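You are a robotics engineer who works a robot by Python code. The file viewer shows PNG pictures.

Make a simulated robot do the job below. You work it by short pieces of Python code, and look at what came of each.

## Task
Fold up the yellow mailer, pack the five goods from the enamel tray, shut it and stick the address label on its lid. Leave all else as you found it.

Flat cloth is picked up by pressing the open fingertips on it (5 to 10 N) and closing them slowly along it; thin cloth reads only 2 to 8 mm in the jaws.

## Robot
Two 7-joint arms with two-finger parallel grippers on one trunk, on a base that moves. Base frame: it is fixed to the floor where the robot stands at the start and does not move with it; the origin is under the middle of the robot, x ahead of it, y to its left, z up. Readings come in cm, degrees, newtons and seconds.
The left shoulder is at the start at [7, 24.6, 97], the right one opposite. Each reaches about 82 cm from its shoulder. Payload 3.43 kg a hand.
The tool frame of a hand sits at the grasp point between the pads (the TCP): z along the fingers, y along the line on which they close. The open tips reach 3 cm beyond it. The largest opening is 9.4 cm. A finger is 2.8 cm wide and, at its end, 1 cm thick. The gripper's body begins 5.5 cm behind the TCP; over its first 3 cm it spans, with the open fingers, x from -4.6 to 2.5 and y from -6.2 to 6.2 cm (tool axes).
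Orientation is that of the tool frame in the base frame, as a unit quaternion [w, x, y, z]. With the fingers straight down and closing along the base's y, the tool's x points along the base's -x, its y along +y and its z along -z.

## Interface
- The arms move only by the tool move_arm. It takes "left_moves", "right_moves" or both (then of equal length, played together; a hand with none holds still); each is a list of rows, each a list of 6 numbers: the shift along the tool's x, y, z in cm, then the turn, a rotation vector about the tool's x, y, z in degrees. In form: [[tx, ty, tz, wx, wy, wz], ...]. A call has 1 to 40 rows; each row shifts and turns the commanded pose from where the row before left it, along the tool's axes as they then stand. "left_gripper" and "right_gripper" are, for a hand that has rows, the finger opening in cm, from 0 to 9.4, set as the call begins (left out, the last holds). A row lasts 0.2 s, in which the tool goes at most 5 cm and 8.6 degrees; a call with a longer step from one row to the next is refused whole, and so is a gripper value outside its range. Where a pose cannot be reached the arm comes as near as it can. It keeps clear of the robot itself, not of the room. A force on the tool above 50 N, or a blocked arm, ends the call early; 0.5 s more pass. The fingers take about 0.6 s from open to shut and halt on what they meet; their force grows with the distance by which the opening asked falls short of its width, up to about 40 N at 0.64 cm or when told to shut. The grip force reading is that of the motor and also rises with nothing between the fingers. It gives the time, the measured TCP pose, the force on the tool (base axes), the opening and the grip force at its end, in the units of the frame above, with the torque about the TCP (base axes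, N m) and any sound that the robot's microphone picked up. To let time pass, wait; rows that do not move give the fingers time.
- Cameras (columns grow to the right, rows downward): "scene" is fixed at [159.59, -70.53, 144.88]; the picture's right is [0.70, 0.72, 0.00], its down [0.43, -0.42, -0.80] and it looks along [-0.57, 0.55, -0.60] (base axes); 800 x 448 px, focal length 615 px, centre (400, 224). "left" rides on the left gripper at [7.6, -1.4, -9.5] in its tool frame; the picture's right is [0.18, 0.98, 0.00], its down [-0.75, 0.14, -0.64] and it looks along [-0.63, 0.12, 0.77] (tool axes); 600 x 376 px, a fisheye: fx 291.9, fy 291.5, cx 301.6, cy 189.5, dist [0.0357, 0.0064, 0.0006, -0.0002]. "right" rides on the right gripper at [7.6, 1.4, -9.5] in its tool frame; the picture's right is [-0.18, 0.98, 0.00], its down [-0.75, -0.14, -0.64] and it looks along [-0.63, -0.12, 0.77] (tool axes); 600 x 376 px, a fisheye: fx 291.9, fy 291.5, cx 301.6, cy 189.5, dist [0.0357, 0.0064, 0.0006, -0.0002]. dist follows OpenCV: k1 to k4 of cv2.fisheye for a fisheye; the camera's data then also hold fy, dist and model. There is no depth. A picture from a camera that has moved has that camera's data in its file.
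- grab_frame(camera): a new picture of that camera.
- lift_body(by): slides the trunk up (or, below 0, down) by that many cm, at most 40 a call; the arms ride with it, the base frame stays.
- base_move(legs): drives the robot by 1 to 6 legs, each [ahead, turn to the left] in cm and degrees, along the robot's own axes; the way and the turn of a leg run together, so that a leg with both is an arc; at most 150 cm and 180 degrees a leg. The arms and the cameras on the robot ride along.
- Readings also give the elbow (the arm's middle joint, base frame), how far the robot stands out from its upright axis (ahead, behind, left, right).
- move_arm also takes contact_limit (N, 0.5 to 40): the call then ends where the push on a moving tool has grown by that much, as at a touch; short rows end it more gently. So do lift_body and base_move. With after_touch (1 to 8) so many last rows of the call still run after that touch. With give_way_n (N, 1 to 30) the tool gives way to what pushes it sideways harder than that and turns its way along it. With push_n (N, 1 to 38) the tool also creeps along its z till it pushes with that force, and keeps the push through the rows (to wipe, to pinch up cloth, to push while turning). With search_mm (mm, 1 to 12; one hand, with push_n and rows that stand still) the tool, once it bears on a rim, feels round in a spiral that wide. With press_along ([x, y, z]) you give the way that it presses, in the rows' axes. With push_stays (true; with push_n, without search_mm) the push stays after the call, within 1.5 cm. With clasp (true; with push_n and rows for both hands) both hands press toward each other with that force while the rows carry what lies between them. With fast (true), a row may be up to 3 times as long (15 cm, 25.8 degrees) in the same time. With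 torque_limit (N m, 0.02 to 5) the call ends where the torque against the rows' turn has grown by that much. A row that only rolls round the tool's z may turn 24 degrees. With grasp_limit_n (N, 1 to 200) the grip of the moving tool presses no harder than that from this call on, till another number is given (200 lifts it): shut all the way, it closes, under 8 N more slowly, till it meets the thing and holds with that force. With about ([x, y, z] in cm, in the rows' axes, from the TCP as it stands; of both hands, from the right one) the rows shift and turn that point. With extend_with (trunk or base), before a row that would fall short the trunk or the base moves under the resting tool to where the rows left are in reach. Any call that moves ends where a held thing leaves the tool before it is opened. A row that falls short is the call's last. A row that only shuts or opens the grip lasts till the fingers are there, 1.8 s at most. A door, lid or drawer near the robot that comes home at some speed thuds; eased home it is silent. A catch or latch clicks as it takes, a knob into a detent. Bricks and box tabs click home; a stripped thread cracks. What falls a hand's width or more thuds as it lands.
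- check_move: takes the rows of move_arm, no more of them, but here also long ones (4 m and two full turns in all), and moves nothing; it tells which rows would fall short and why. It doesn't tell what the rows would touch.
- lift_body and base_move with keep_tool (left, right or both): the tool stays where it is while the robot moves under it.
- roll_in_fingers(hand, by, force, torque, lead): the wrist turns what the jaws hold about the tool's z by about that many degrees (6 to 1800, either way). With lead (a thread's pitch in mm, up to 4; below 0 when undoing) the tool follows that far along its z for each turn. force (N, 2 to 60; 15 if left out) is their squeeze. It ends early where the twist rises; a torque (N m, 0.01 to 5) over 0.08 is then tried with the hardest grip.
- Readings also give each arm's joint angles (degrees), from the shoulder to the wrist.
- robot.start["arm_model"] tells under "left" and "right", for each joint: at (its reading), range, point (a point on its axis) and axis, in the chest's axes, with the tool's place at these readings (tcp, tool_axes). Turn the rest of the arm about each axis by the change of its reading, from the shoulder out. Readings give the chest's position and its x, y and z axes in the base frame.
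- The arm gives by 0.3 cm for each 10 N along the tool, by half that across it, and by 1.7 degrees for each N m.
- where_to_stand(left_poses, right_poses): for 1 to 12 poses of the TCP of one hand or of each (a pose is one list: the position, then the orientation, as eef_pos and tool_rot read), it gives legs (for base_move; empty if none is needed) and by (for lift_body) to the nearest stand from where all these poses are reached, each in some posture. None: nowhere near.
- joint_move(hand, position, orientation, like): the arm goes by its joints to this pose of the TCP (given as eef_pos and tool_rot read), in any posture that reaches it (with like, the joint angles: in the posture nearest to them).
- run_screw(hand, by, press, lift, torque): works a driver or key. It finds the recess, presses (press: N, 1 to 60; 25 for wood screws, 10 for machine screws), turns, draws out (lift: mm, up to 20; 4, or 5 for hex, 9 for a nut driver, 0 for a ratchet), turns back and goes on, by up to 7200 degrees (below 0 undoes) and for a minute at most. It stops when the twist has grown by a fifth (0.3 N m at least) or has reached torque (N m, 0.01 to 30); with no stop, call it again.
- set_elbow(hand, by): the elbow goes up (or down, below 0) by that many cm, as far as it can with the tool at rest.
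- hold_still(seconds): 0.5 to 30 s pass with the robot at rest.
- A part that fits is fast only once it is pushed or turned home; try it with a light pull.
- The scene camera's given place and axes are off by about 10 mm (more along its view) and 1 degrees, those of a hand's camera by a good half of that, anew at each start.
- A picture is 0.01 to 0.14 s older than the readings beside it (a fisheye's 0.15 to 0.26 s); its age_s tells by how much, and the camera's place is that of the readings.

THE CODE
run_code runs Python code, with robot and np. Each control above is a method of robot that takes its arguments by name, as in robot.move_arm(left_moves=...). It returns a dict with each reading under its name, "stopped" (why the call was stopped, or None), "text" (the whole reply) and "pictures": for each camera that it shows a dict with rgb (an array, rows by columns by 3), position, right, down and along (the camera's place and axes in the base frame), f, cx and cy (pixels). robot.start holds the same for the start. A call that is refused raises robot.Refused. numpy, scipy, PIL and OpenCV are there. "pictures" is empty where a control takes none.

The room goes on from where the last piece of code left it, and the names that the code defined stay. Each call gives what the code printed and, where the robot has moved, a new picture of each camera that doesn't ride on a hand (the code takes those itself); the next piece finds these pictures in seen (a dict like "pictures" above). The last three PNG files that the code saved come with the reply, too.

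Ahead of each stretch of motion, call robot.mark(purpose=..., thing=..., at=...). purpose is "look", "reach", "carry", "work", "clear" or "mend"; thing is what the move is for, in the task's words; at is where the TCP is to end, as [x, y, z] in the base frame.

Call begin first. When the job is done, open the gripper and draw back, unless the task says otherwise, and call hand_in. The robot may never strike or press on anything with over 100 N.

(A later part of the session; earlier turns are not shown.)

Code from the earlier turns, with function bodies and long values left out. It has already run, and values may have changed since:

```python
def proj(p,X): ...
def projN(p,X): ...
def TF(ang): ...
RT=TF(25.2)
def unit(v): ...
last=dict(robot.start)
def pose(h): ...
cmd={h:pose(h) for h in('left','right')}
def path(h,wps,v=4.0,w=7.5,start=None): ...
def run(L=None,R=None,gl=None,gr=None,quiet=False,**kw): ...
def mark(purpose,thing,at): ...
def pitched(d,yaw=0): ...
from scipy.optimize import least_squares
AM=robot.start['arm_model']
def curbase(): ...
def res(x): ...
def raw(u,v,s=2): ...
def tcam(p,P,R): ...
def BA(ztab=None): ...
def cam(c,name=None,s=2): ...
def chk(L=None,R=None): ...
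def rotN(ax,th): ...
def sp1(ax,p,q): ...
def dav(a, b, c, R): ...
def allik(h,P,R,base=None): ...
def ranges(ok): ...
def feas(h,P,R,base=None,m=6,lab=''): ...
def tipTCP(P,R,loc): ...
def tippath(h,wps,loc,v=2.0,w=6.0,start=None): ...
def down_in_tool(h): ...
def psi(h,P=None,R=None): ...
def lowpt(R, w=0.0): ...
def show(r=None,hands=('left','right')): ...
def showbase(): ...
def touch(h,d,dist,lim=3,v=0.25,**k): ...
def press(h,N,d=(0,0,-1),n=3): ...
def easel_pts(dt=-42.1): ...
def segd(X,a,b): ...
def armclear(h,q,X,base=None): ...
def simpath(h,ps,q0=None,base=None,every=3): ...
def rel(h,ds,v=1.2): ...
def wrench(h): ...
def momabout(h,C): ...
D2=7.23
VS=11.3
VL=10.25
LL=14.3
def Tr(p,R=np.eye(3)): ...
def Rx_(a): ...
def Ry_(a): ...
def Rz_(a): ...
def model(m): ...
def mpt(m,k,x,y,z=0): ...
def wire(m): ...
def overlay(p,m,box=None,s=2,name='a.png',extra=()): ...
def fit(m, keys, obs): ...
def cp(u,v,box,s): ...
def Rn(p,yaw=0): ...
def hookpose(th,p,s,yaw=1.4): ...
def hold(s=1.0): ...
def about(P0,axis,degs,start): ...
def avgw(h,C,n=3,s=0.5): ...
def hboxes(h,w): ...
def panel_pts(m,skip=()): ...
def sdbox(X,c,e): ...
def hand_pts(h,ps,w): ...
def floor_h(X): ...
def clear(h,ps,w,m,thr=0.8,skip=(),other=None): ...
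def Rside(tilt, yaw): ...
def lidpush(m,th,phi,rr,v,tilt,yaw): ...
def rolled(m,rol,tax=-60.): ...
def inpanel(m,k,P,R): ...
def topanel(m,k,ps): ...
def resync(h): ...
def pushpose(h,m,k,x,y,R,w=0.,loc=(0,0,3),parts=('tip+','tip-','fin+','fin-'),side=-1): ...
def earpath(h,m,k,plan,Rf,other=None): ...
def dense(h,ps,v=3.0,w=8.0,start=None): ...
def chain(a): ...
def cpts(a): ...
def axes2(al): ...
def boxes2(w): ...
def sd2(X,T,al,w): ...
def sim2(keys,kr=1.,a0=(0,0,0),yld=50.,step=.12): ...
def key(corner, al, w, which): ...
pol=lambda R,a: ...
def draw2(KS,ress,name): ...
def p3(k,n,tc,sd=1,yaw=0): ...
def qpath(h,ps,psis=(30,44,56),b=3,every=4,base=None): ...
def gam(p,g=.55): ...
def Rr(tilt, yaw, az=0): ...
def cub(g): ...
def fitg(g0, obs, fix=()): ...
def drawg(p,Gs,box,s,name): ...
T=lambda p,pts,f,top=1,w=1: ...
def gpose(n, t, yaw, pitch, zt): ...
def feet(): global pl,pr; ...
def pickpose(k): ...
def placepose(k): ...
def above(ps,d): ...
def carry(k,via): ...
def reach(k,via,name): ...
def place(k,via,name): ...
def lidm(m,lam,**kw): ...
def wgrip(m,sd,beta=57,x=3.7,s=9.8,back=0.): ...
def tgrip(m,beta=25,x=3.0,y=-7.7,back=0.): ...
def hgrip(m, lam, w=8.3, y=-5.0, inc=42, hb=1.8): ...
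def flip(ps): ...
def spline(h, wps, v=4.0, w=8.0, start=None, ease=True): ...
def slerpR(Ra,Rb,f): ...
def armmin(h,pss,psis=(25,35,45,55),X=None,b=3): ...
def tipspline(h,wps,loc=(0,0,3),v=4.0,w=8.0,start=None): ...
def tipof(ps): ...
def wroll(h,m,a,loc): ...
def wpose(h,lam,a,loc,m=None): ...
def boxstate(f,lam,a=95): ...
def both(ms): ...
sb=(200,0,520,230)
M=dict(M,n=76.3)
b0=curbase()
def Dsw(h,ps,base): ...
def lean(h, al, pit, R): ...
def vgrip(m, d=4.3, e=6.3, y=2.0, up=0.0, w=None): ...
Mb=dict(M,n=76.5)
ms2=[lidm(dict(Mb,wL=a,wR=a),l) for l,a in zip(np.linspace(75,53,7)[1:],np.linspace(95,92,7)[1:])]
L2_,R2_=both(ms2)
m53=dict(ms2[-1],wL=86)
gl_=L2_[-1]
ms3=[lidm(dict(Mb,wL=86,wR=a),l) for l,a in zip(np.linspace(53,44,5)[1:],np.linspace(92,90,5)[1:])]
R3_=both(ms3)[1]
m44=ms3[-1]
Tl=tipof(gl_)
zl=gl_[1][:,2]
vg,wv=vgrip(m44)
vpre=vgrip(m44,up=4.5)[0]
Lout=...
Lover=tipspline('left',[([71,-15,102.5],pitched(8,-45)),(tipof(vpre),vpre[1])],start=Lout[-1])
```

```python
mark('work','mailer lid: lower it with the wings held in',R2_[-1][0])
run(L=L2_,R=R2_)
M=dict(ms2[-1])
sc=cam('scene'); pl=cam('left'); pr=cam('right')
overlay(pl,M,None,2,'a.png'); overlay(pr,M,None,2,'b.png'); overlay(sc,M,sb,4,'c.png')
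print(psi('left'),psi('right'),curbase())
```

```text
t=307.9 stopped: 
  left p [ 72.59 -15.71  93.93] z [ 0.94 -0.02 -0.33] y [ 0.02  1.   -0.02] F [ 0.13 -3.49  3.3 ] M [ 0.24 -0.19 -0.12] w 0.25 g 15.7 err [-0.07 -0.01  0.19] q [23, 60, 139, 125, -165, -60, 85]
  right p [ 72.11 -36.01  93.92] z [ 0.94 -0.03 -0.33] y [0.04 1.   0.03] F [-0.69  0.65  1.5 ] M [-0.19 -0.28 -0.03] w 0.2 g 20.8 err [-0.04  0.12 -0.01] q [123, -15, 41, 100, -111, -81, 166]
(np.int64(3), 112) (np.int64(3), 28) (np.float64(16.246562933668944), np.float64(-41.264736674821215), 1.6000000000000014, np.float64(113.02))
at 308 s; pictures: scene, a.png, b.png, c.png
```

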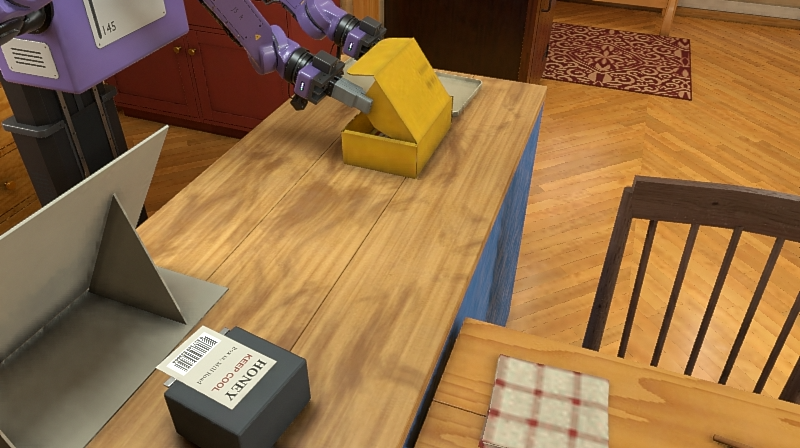

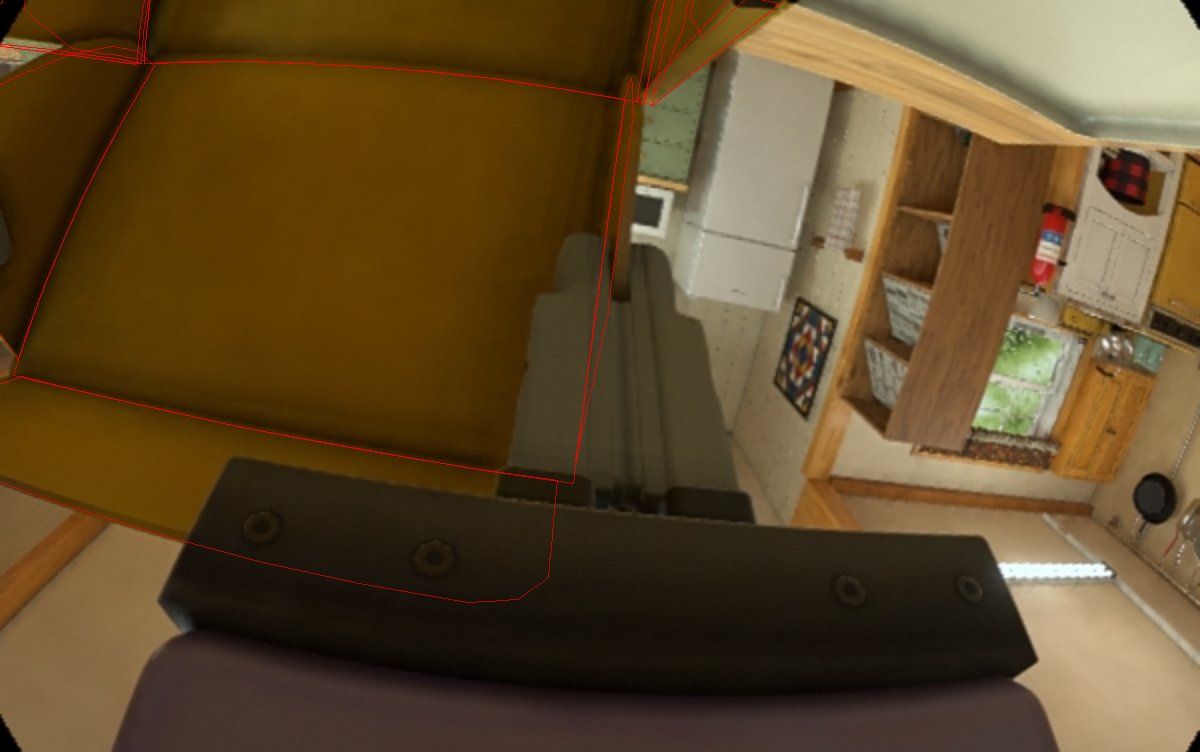

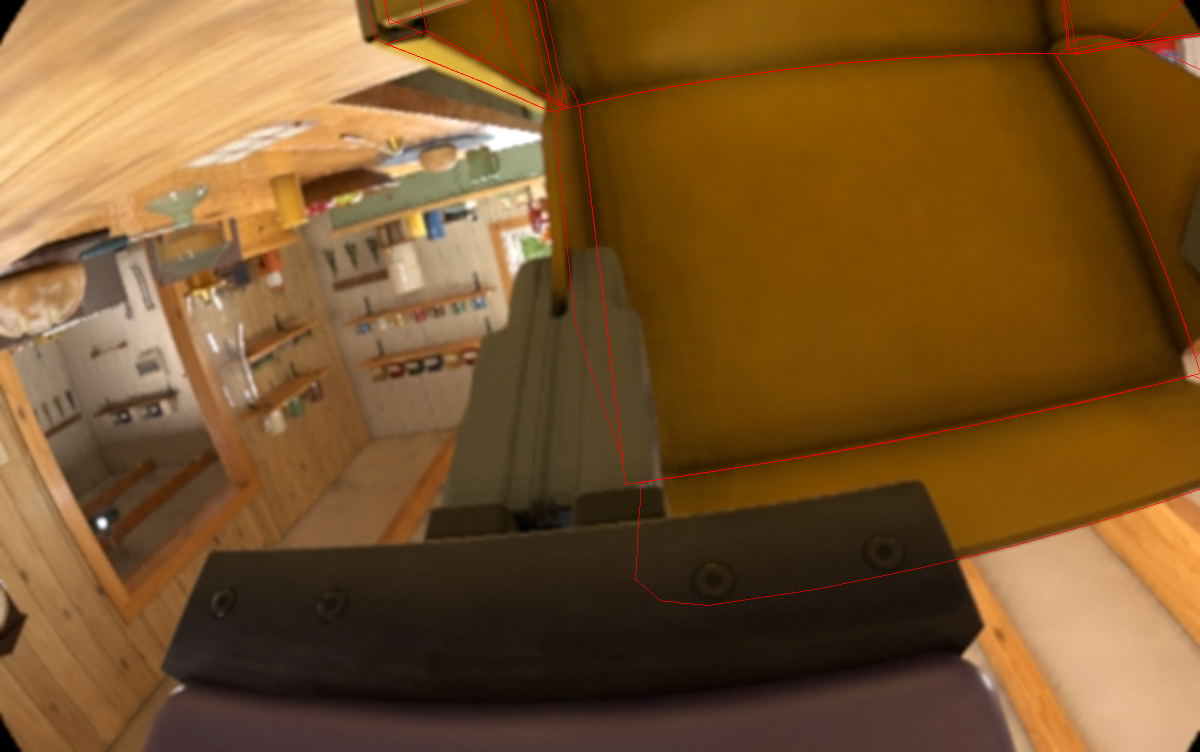

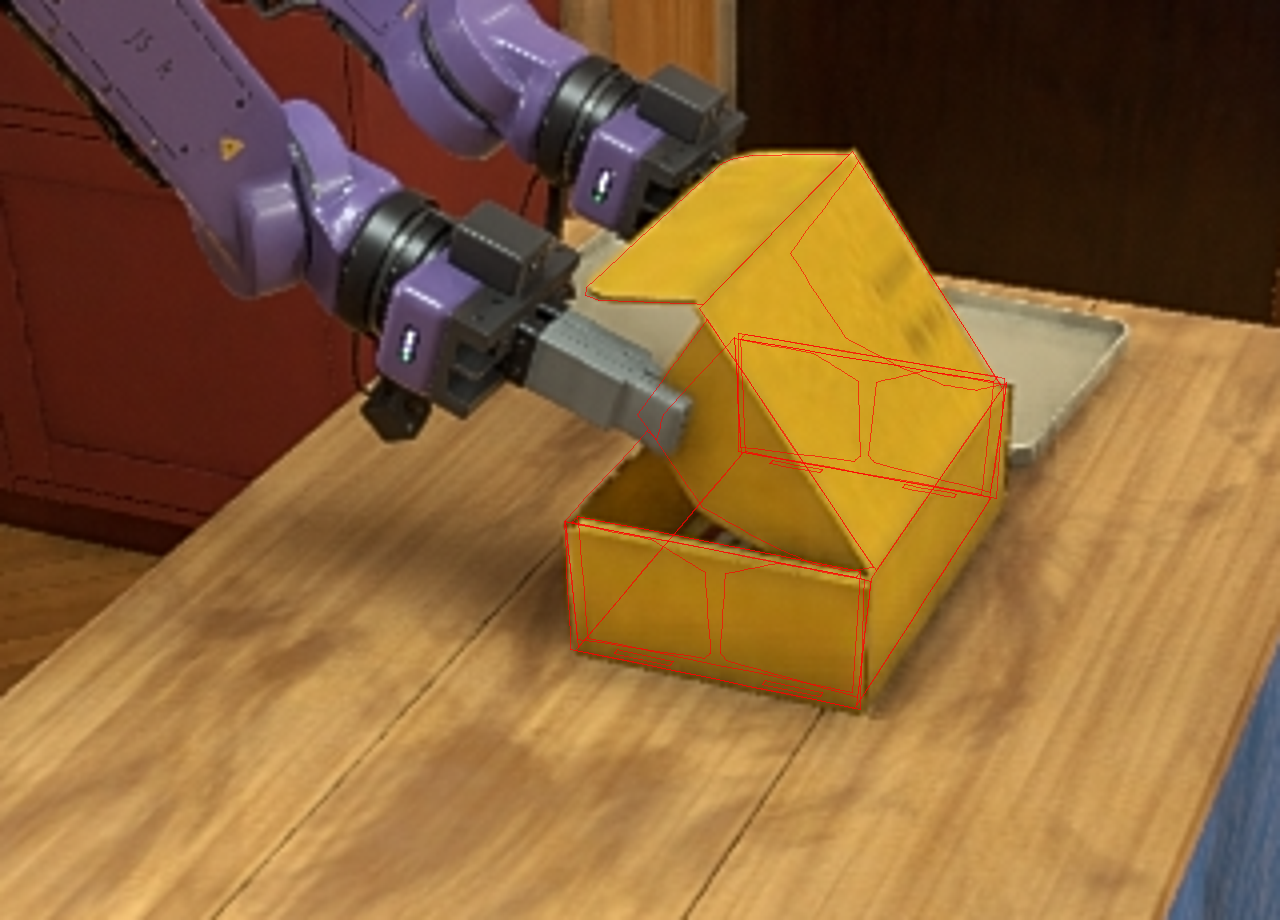

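```python
print(RT.T@np.array(last['left_elbow']),RT.T@np.array(last['right_elbow']))
Mb=dict(Mb,n=76.85,B=89.)
c1=chk(L=Lout+Lover+[vg]); c2=chk(R=R3_); print(c1,c2)
assert 'every row' in c1 and 'every row' in c2
mark('reach','mailer lid: tuck crease',vg[0])
run(L=Lout,gl=2.5)
if not last['stopped']:
    run(L=Lover,R=R3_,gl=9.4)
M=lidm(dict(Mb,wL=87,wR=90),44)
sc=cam('scene'); pl=cam('left'); pr=cam('right')
overlay(pl,M,None,2,'a.png'); overlay(pr,M,None,2,'b.png'); overlay(sc,M,sb,4,'c.png')
print(psi('left'),psi('right'),curbase())
```

```text
[30.31  8.   99.55] [ 48.1  -55.97 126.07]
every row is in reach every row is in reach
t=310.3 stopped: 
  left p [ 67.51 -11.21 103.61] z [ 0.49 -0.09 -0.87] y [0.18 0.98 0.  ] F [-0.11  0.71  0.2 ] M [-0.02 -0.06  0.  ] w 2.44 g 0.2 err [-0.01  0.03  0.01] q [71, 73, 123, 120, -75, -96, 62]
  right p [ 72.12 -35.99  93.92] z [ 0.94 -0.03 -0.33] y [0.04 1.   0.03] F [0.13 0.05 3.2 ] M [-0.19 -0.24 -0.09] w 0.2 g 21.2 err [-0.03  0.14 -0.01] q [123, -14, 41, 100, -111, -82, 166]
t=313.5 stopped: 
  left p [ 76.51 -23.88 101.81] z [-0.33  0.   -0.94] y [ 0.94 -0.01 -0.33] F [ 0.41 -0.3   0.4 ] M [-0.03  0.01  0.01] w 9.4 g 0.0 err [-0.22  0.12  0.28] q [96, 11, 92, 36, -17, -152, -1]
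  right p [ 71.1  -36.16  91.96] z [ 0.98 -0.01 -0.19] y [0.01 1.   0.01] F [0.22 0.01 4.  ] M [-0.17 -0.34 -0.06] w 0.22 g 21.3 err [-0.15  0.16 -0.01] q [104, -4, 49, 100, -124, -106, 167]
(np.int64(3), 92) (np.int64(3), 52) (np.float64(16.318949097866223), np.float64(-41.29879901814642), 1.6999999999999993, np.float64(112.78))
at 313 s; pictures: scene, a.png, b.png, c.png
```

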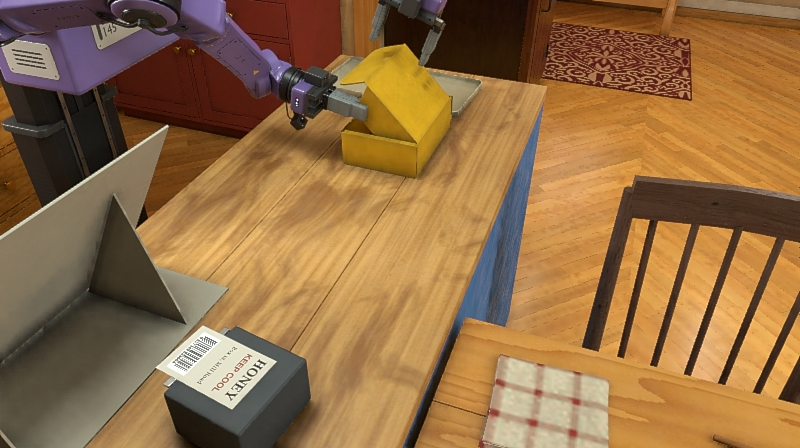

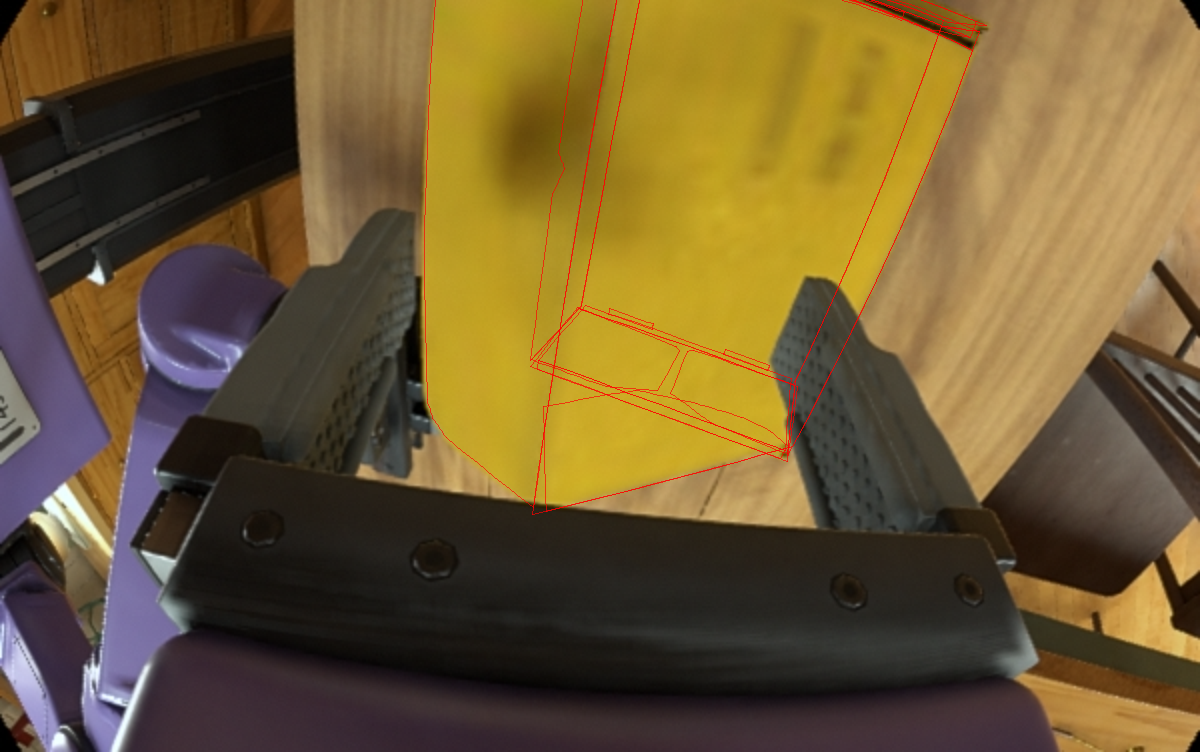

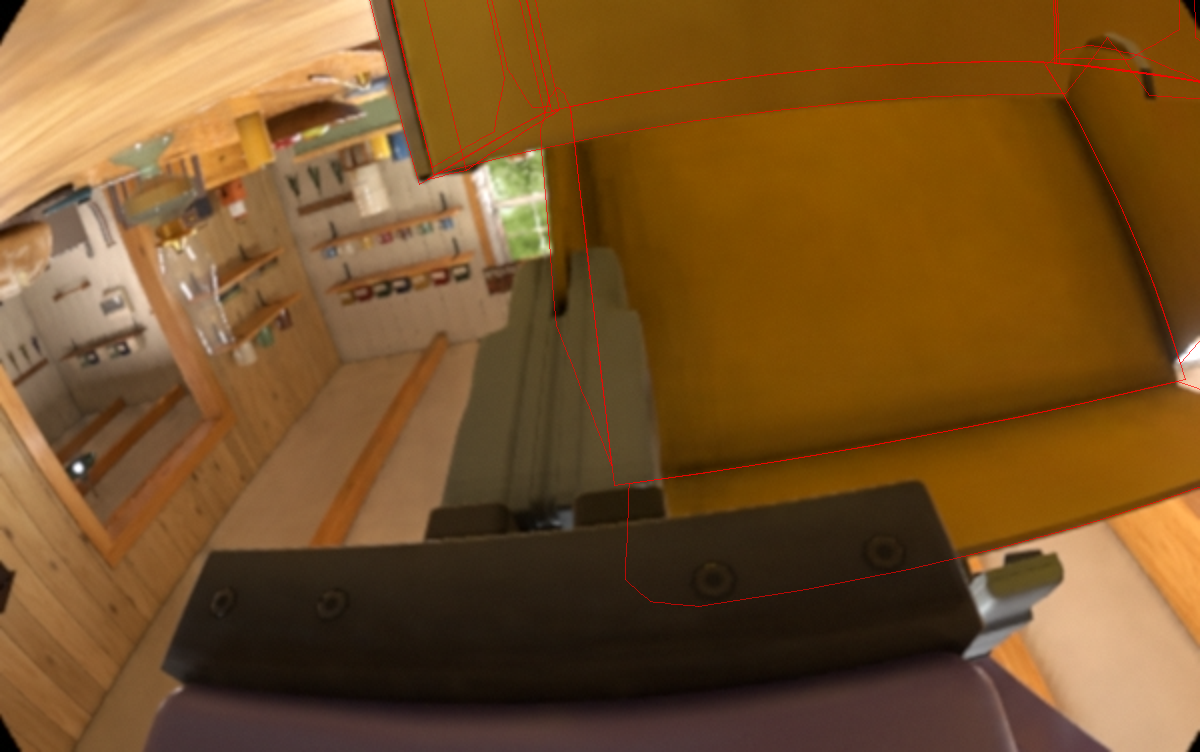

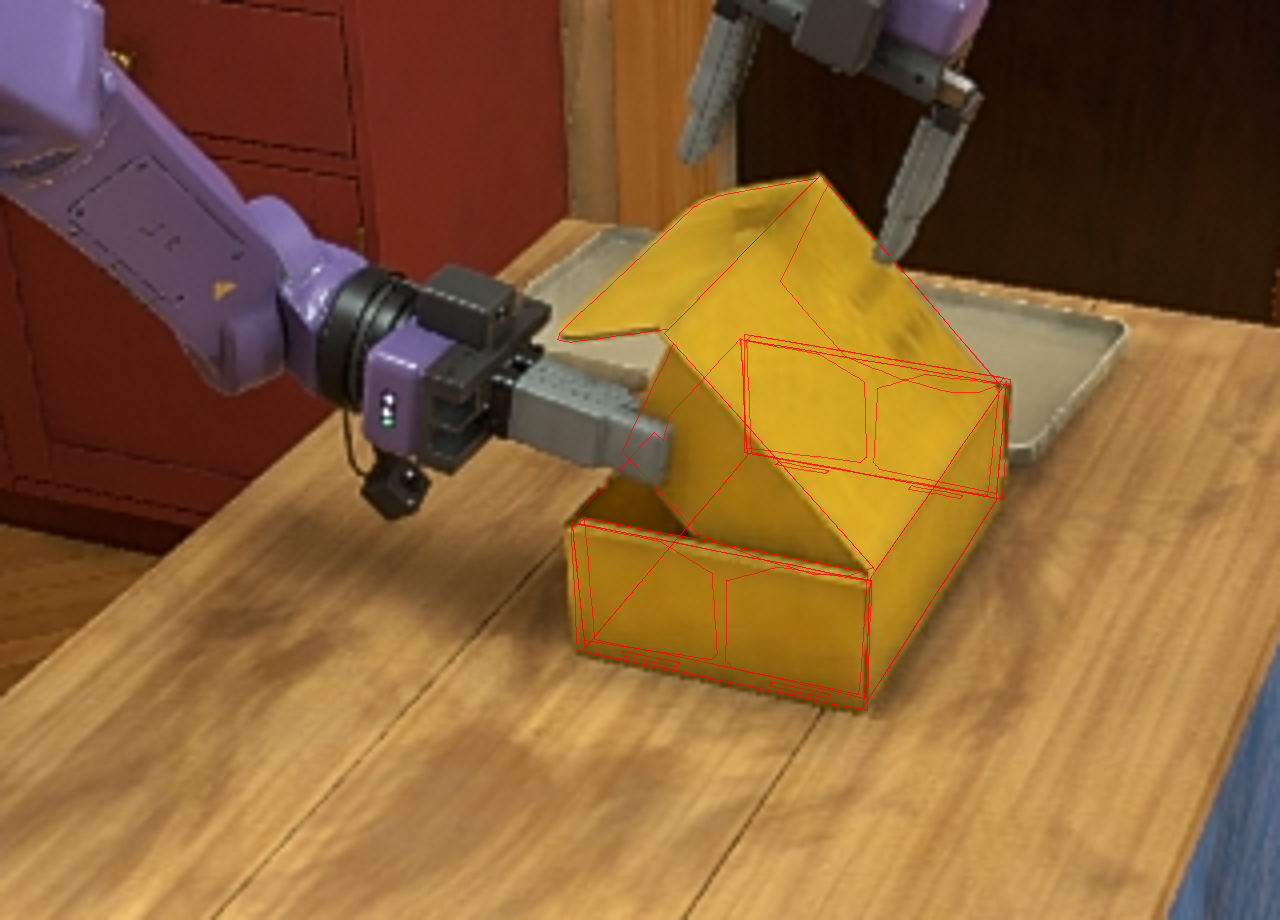

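```python
DV,EV=4.4,6.2
vg,wv=vgrip(M,d=DV,e=EV); print(vg[0],wv)
vg=(vg[0]-vg[1][:,2]*.12,vg[1])
mark('reach','mailer lid: tuck crease',vg[0])
run(L=path('left',[(vg[0]-vg[1][:,2]*.8,vg[1],1.9),(vg[0],vg[1],.4)]))
Tr_=tipof(cmd['right']); Rr_=cmd['right'][1]; zr=Rr_[:,2]
Rout=tipspline('right',[(Tr_-zr*.4,Rr_,.4),(Tr_-zr*4.6,Rr_,1.6),(Tr_-zr*9+[0,-4,2],pitched(66,12))])
print([clear('right',ps,2.5,M,other=('left',vg,9.4)) for ps in Rout]); c2=chk(R=Rout); print(c2)
assert 'every row' in c2
mark('clear','mailer lid: right wing',Rout[-1][0])
run(R=Rout,gr=2.5)
sc=cam('scene'); pl=cam('left'); pr=cam('right'); M=dict(M,wR=87)
overlay(pl,M,None,2,'a.png'); overlay(pr,M,None,2,'b.png'); overlay(sc,M,sb,4,'c.png')
```

```text
[ 75.07 -23.99  97.34] 9.380874994865433
t=314.7 stopped: 
  left p [ 75.19 -23.89  97.6 ] z [-0.32 -0.   -0.95] y [ 0.95 -0.01 -0.32] F [ 0.27 -0.13  0.  ] M [ 0.01  0.   -0.03] w 9.4 g 0.0 err [0.08 0.1  0.15] q [94, 18, 89, 49, -24, -139, -5]
  right p [ 71.09 -36.17  91.95] z [ 0.98 -0.01 -0.18] y [0.01 1.   0.01] F [-0.49 -0.1   3.5 ] M [-0.16 -0.33 -0.1 ] w 0.22 g 20.8 err [-0.15  0.15 -0.02] q [104, -3, 49, 100, -124, -106, 167]
['', '', '', '', '', '']
every row is in reach
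t=316.6 stopped: 
  left p [ 75.19 -23.87  97.58] z [-0.33 -0.   -0.95] y [ 0.95 -0.01 -0.33] F [-0.2  -1.12  1.2 ] M [0.01 0.   0.  ] w 9.4 g 0.1 err [0.08 0.12 0.13] q [94, 18, 89, 49, -24, -139, -5]
  right p [ 62.76 -40.61  96.4 ] z [ 0.89  0.19 -0.41] y [-0.21  0.98  0.  ] F [-0.59  0.39  0.2 ] M [ 0.03 -0.01  0.02] w 2.51 g 0.0 err [0.09 0.25 0.07] q [110, 21, 60, 130, -128, -98, 148]
at 317 s; pictures: scene, a.png, b.png, c.png
```

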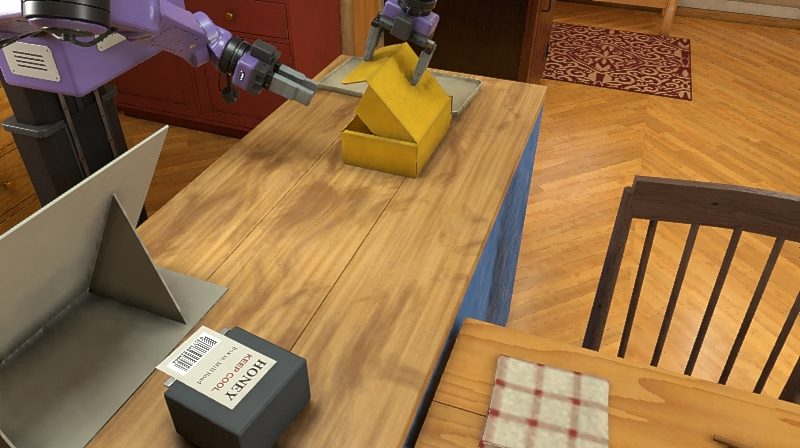

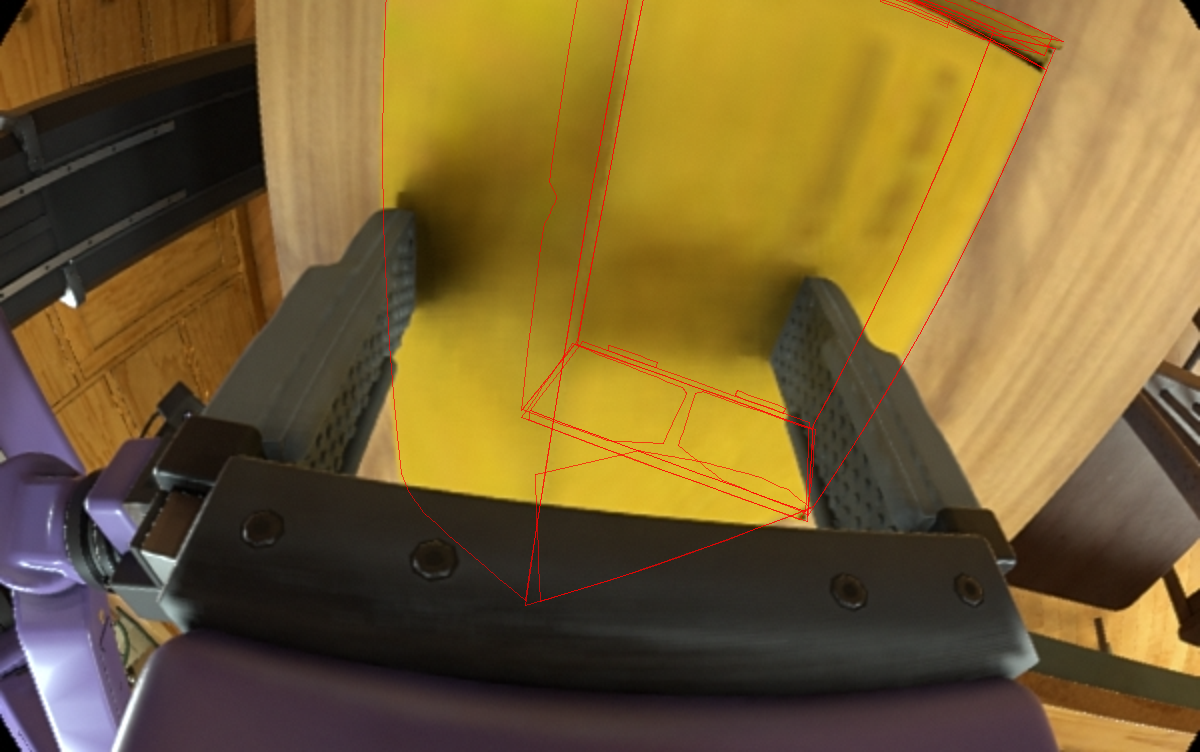

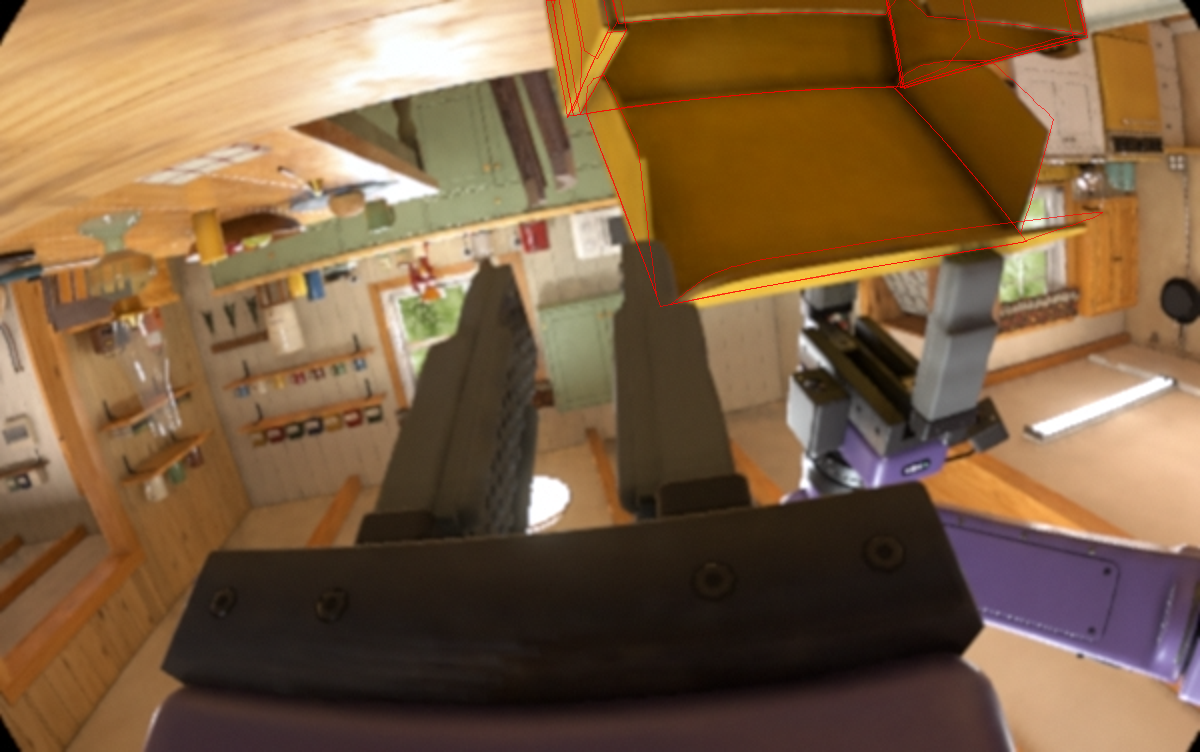

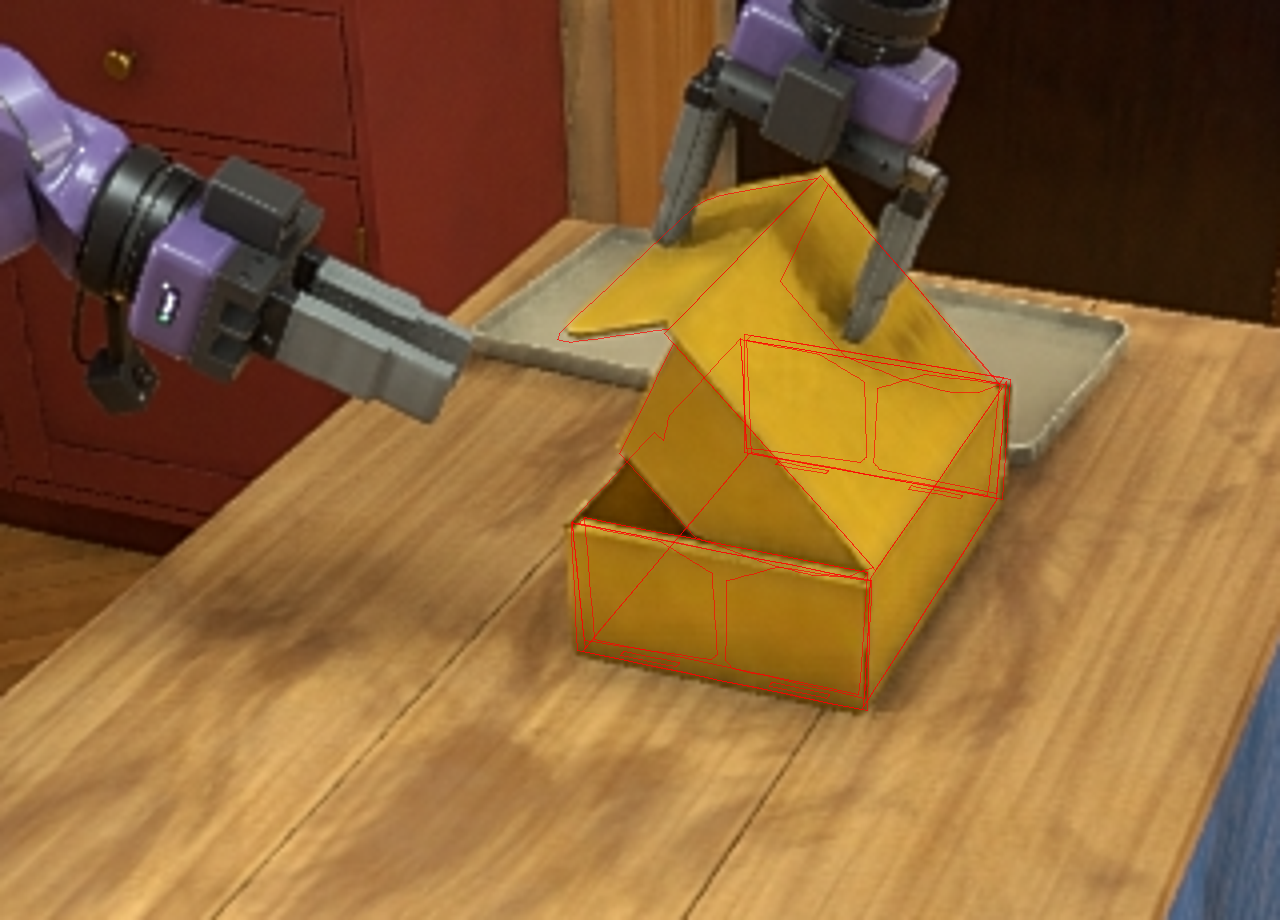

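```python
def vstep(lam,th_,n=2,m=None):
    m_=lidm(m or M,lam,tuck=th_); ps,w_=vgrip(m_,d=DV,e=EV)
    run(L=path('left',[ps],v=max(np.linalg.norm(ps[0]-cmd['left'][0])/n,.05)+1e-3),gl=float(w_),quiet=True); show(hands=('left',)); return m_
mark('work','mailer lid: fold the tuck flap under',vgrip(lidm(M,36,tuck=103),d=DV,e=EV)[0][0])
for lam,th_ in ((43,75),(41,85),(38.5,95),(36,103)):
    m_=vstep(lam,th_)
    if last['stopped'] or np.linalg.norm(last['left_ft_force'])>10: break
sc=cam('scene'); pl=cam('left'); pr=cam('right')
overlay(pl,m_,None,2,'a.png'); overlay(pr,m_,None,2,'b.png'); overlay(sc,m_,sb,4,'c.png')
```

```text
t=317.5 stopped: 
  left p [ 74.93 -23.99  97.  ] z [-0.22  0.   -0.97] y [ 0.97 -0.   -0.22] F [-0.57  1.6   2.1 ] M [-0.    0.11  0.01] w 8.74 g 0.7 err [0.1  0.   0.24] q [92, 23, 91, 60, -34, -130, -7]
t=319.2 stopped: 
  left p [ 74.43 -24.14  96.18] z [-0.12 -0.   -0.99] y [ 0.99 -0.01 -0.12] F [-2.04  1.29  2.1 ] M [-0.04  0.1   0.02] w 8.19 g 1.0 err [-0.12 -0.15  0.04] q [91, 28, 92, 69, -43, -122, -8]
t=320.5 stopped: 
  left p [ 74.27 -24.13  95.6 ] z [-0.02 -0.   -1.  ] y [ 1.   -0.01 -0.02] F [-0.93 -0.56  2.1 ] M [-0.03  0.06 -0.02] w 7.53 g 1.0 err [ 0.01 -0.14  0.13] q [91, 32, 93, 77, -50, -116, -8]
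t=321.4 stopped: 
  left p [ 74.01 -24.04  95.09] z [ 0.07 -0.   -1.  ] y [ 1.   -0.01  0.07] F [-1.71  0.59  2.8 ] M [-0.04  0.1   0.02] w 7.03 g 1.1 err [-0.04 -0.05  0.22] q [90, 35, 94, 83, -57, -111, -8]
at 321 s; pictures: scene, a.png, b.png, c.png
```

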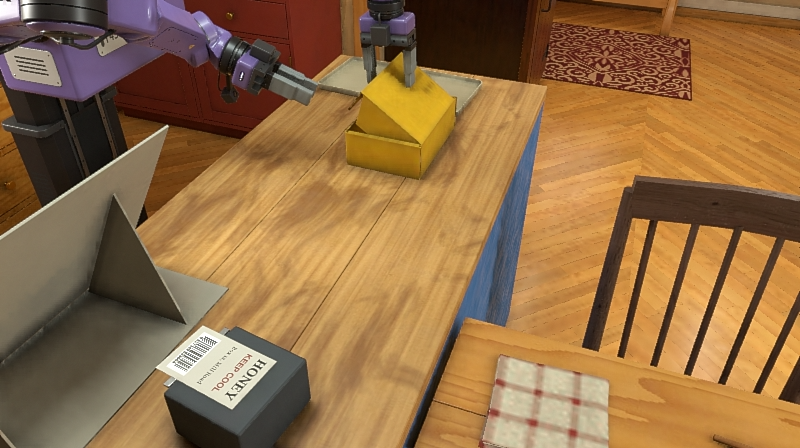

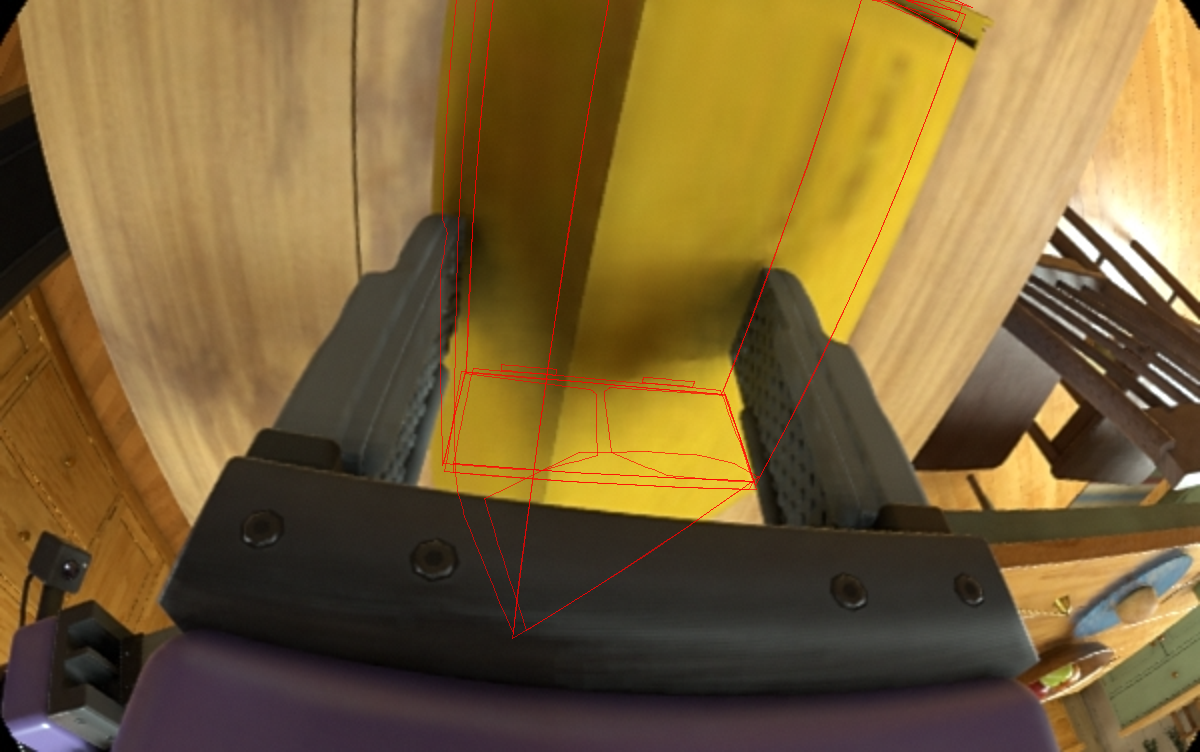

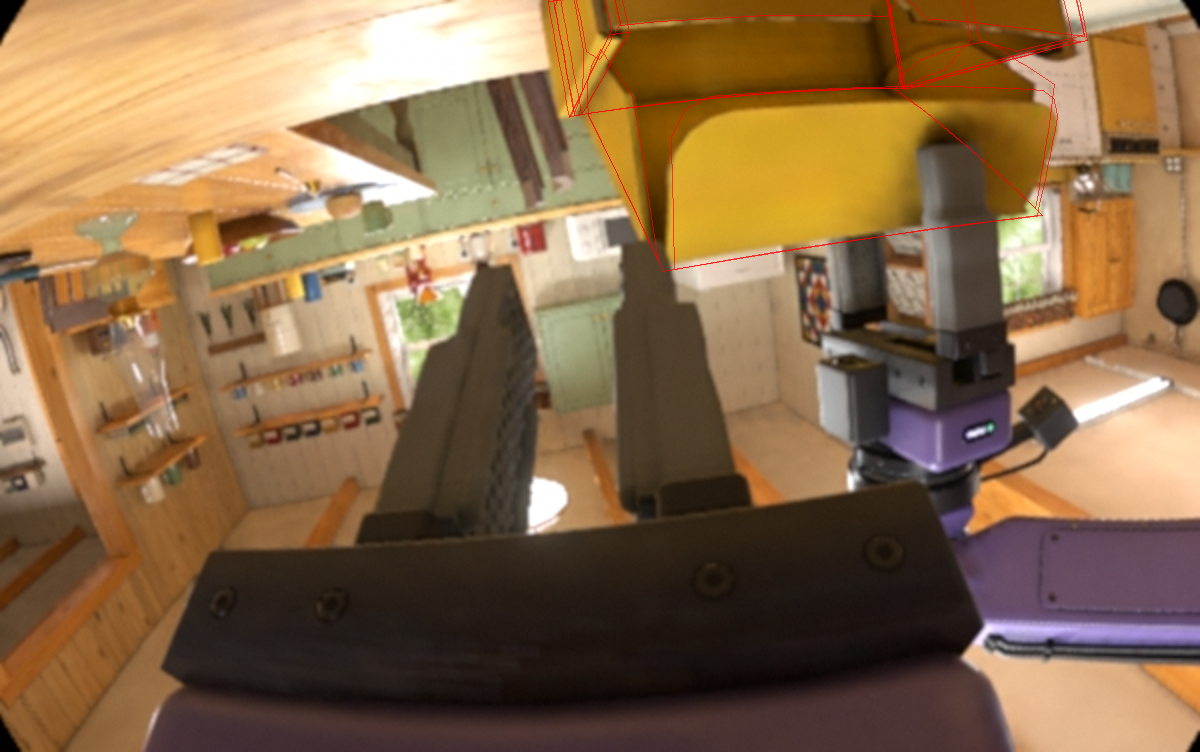

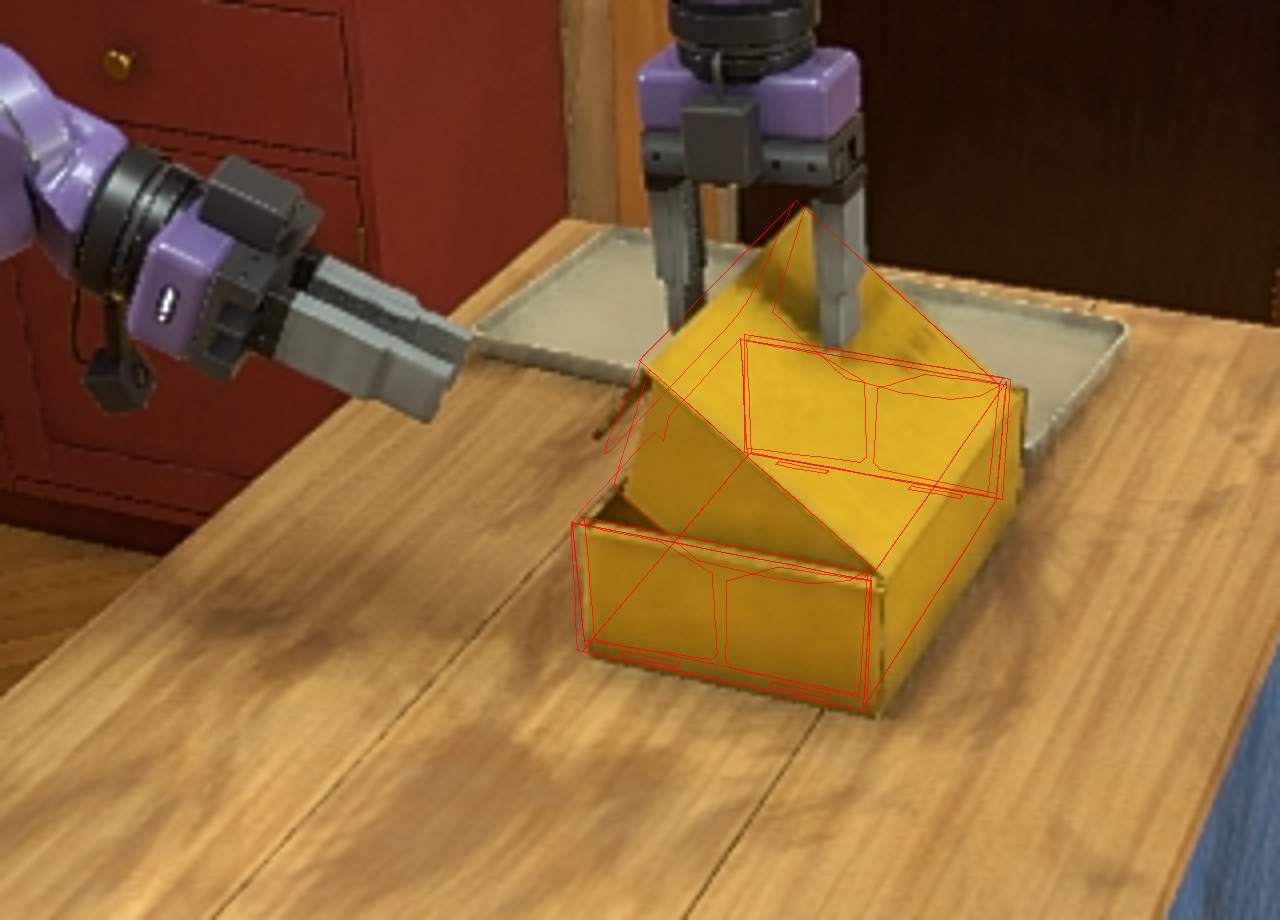

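```python
def fit2(m,keys,obs,reg=0.01):
    # obs: (pic,uv,panel,(x,y,z)) or (pic,uv,panel,(x,y,z),(x2,y2,z2)) for a point on an edge
    def f(x):
        mm=dict(m); mm.update(zip(keys,x)); Pm=model(mm); r=[]
        for o in obs:
            p,uv,k=o[:3]; T=Pm[k][0]
            if len(o)==4: r+=list(proj(p,RT@(T@np.r_[o[3],1])[:3])-uv)
            else:
                Q=np.array(o[3])+(np.array(o[4])-np.array(o[3]))*np.linspace(-.05,1.05,60)[:,None]; Q=Q@T[:3,:3].T+T[:3,3]
                U=np.stack(projN(p,Q@RT.T),1); i=min(np.nanargmin(np.linalg.norm(U-uv,axis=1)),58); d=unit(U[i+1]-U[i]); e=np.array(uv)-U[i]; r.append(d[0]*e[1]-d[1]*e[0])
        return np.r_[r,reg*(x-[m[k] for k in keys])]
    s=least_squares(f,[m[k] for k in keys]); mm=dict(m); mm.update(zip(keys,map(float,s.x)))
    print({k:round(mm[k],2) for k in keys},'lam %.1f'%(180-mm['B']-mm['lid']),'res',np.round(s.fun[:-len(keys)],1)); return mm
S_=lambda u,v:cp(u,v,sb,4)
obs=[(sc,S_(648,364),'lid',(LL,-VL,-.1)),(sc,S_(807,206),'lid',(LL,VL,-.1)),(sc,S_(880,575),'lid',(0,-VL,-.1)),(sc,S_(878,716),'base',(D2,-VS,-.1)),(sc,S_(590,655),'base',(-D2,-VS,-.1)),
 (sc,S_(595,437),'tuck',(6.3,-8.7,-.1)),
 (pl,raw(642,2),'lid',(LL,-VL,-.2),(LL,VL,-.2)),(pl,raw(546,498),'lid',(LL,-VL,-.2),(LL,VL,-.2)),(pl,raw(975,47),'lid',(0,VL,-.1)),
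 (pr,raw(800,106),'tuck',(6.45,-8.2,-.1),(6.45,8.2,-.1)),(pr,raw(1000,99),'tuck',(6.45,-8.2,-.1),(6.45,8.2,-.1)),(pr,raw(668,262),'tuck',(0,-9.8,-.2)),(pr,raw(1030,211),'tuck',(0,9.8,-.2))]
M=fit2(m_,['n','t','yaw','lid','tuck'],obs)
overlay(pl,M,None,2,'a.png'); overlay(pr,M,(240,0,600,160),4,'b.png'); overlay(sc,M,sb,4,'c.png')
P_,R_=pose('left')
for sgn,k in ((-1,'tuck'),(1,'lid')):
    print(k,topanel(M,k,(P_+R_@[0,sgn*7.03/2,3],R_))[0])
```

```text
{'n': 77.46, 't': -26.12, 'yaw': -0.43, 'lid': 56.59, 'tuck': 85.16} lam 34.4 res [-0.5  0.8 -0.9  0.1  2.  -0.7 -1.5 -0.3  0.5  0.2 -3.4 -0.2 -0.5 -1.3 -1.  -0.2  1.7  0.2  0.6  1.1  0.8  0.2]
tuck [4.12 2.04 0.38]
lid [ 8.76  2.04 -0.23]
at 321 s; pictures: a.png, b.png, c.png
```

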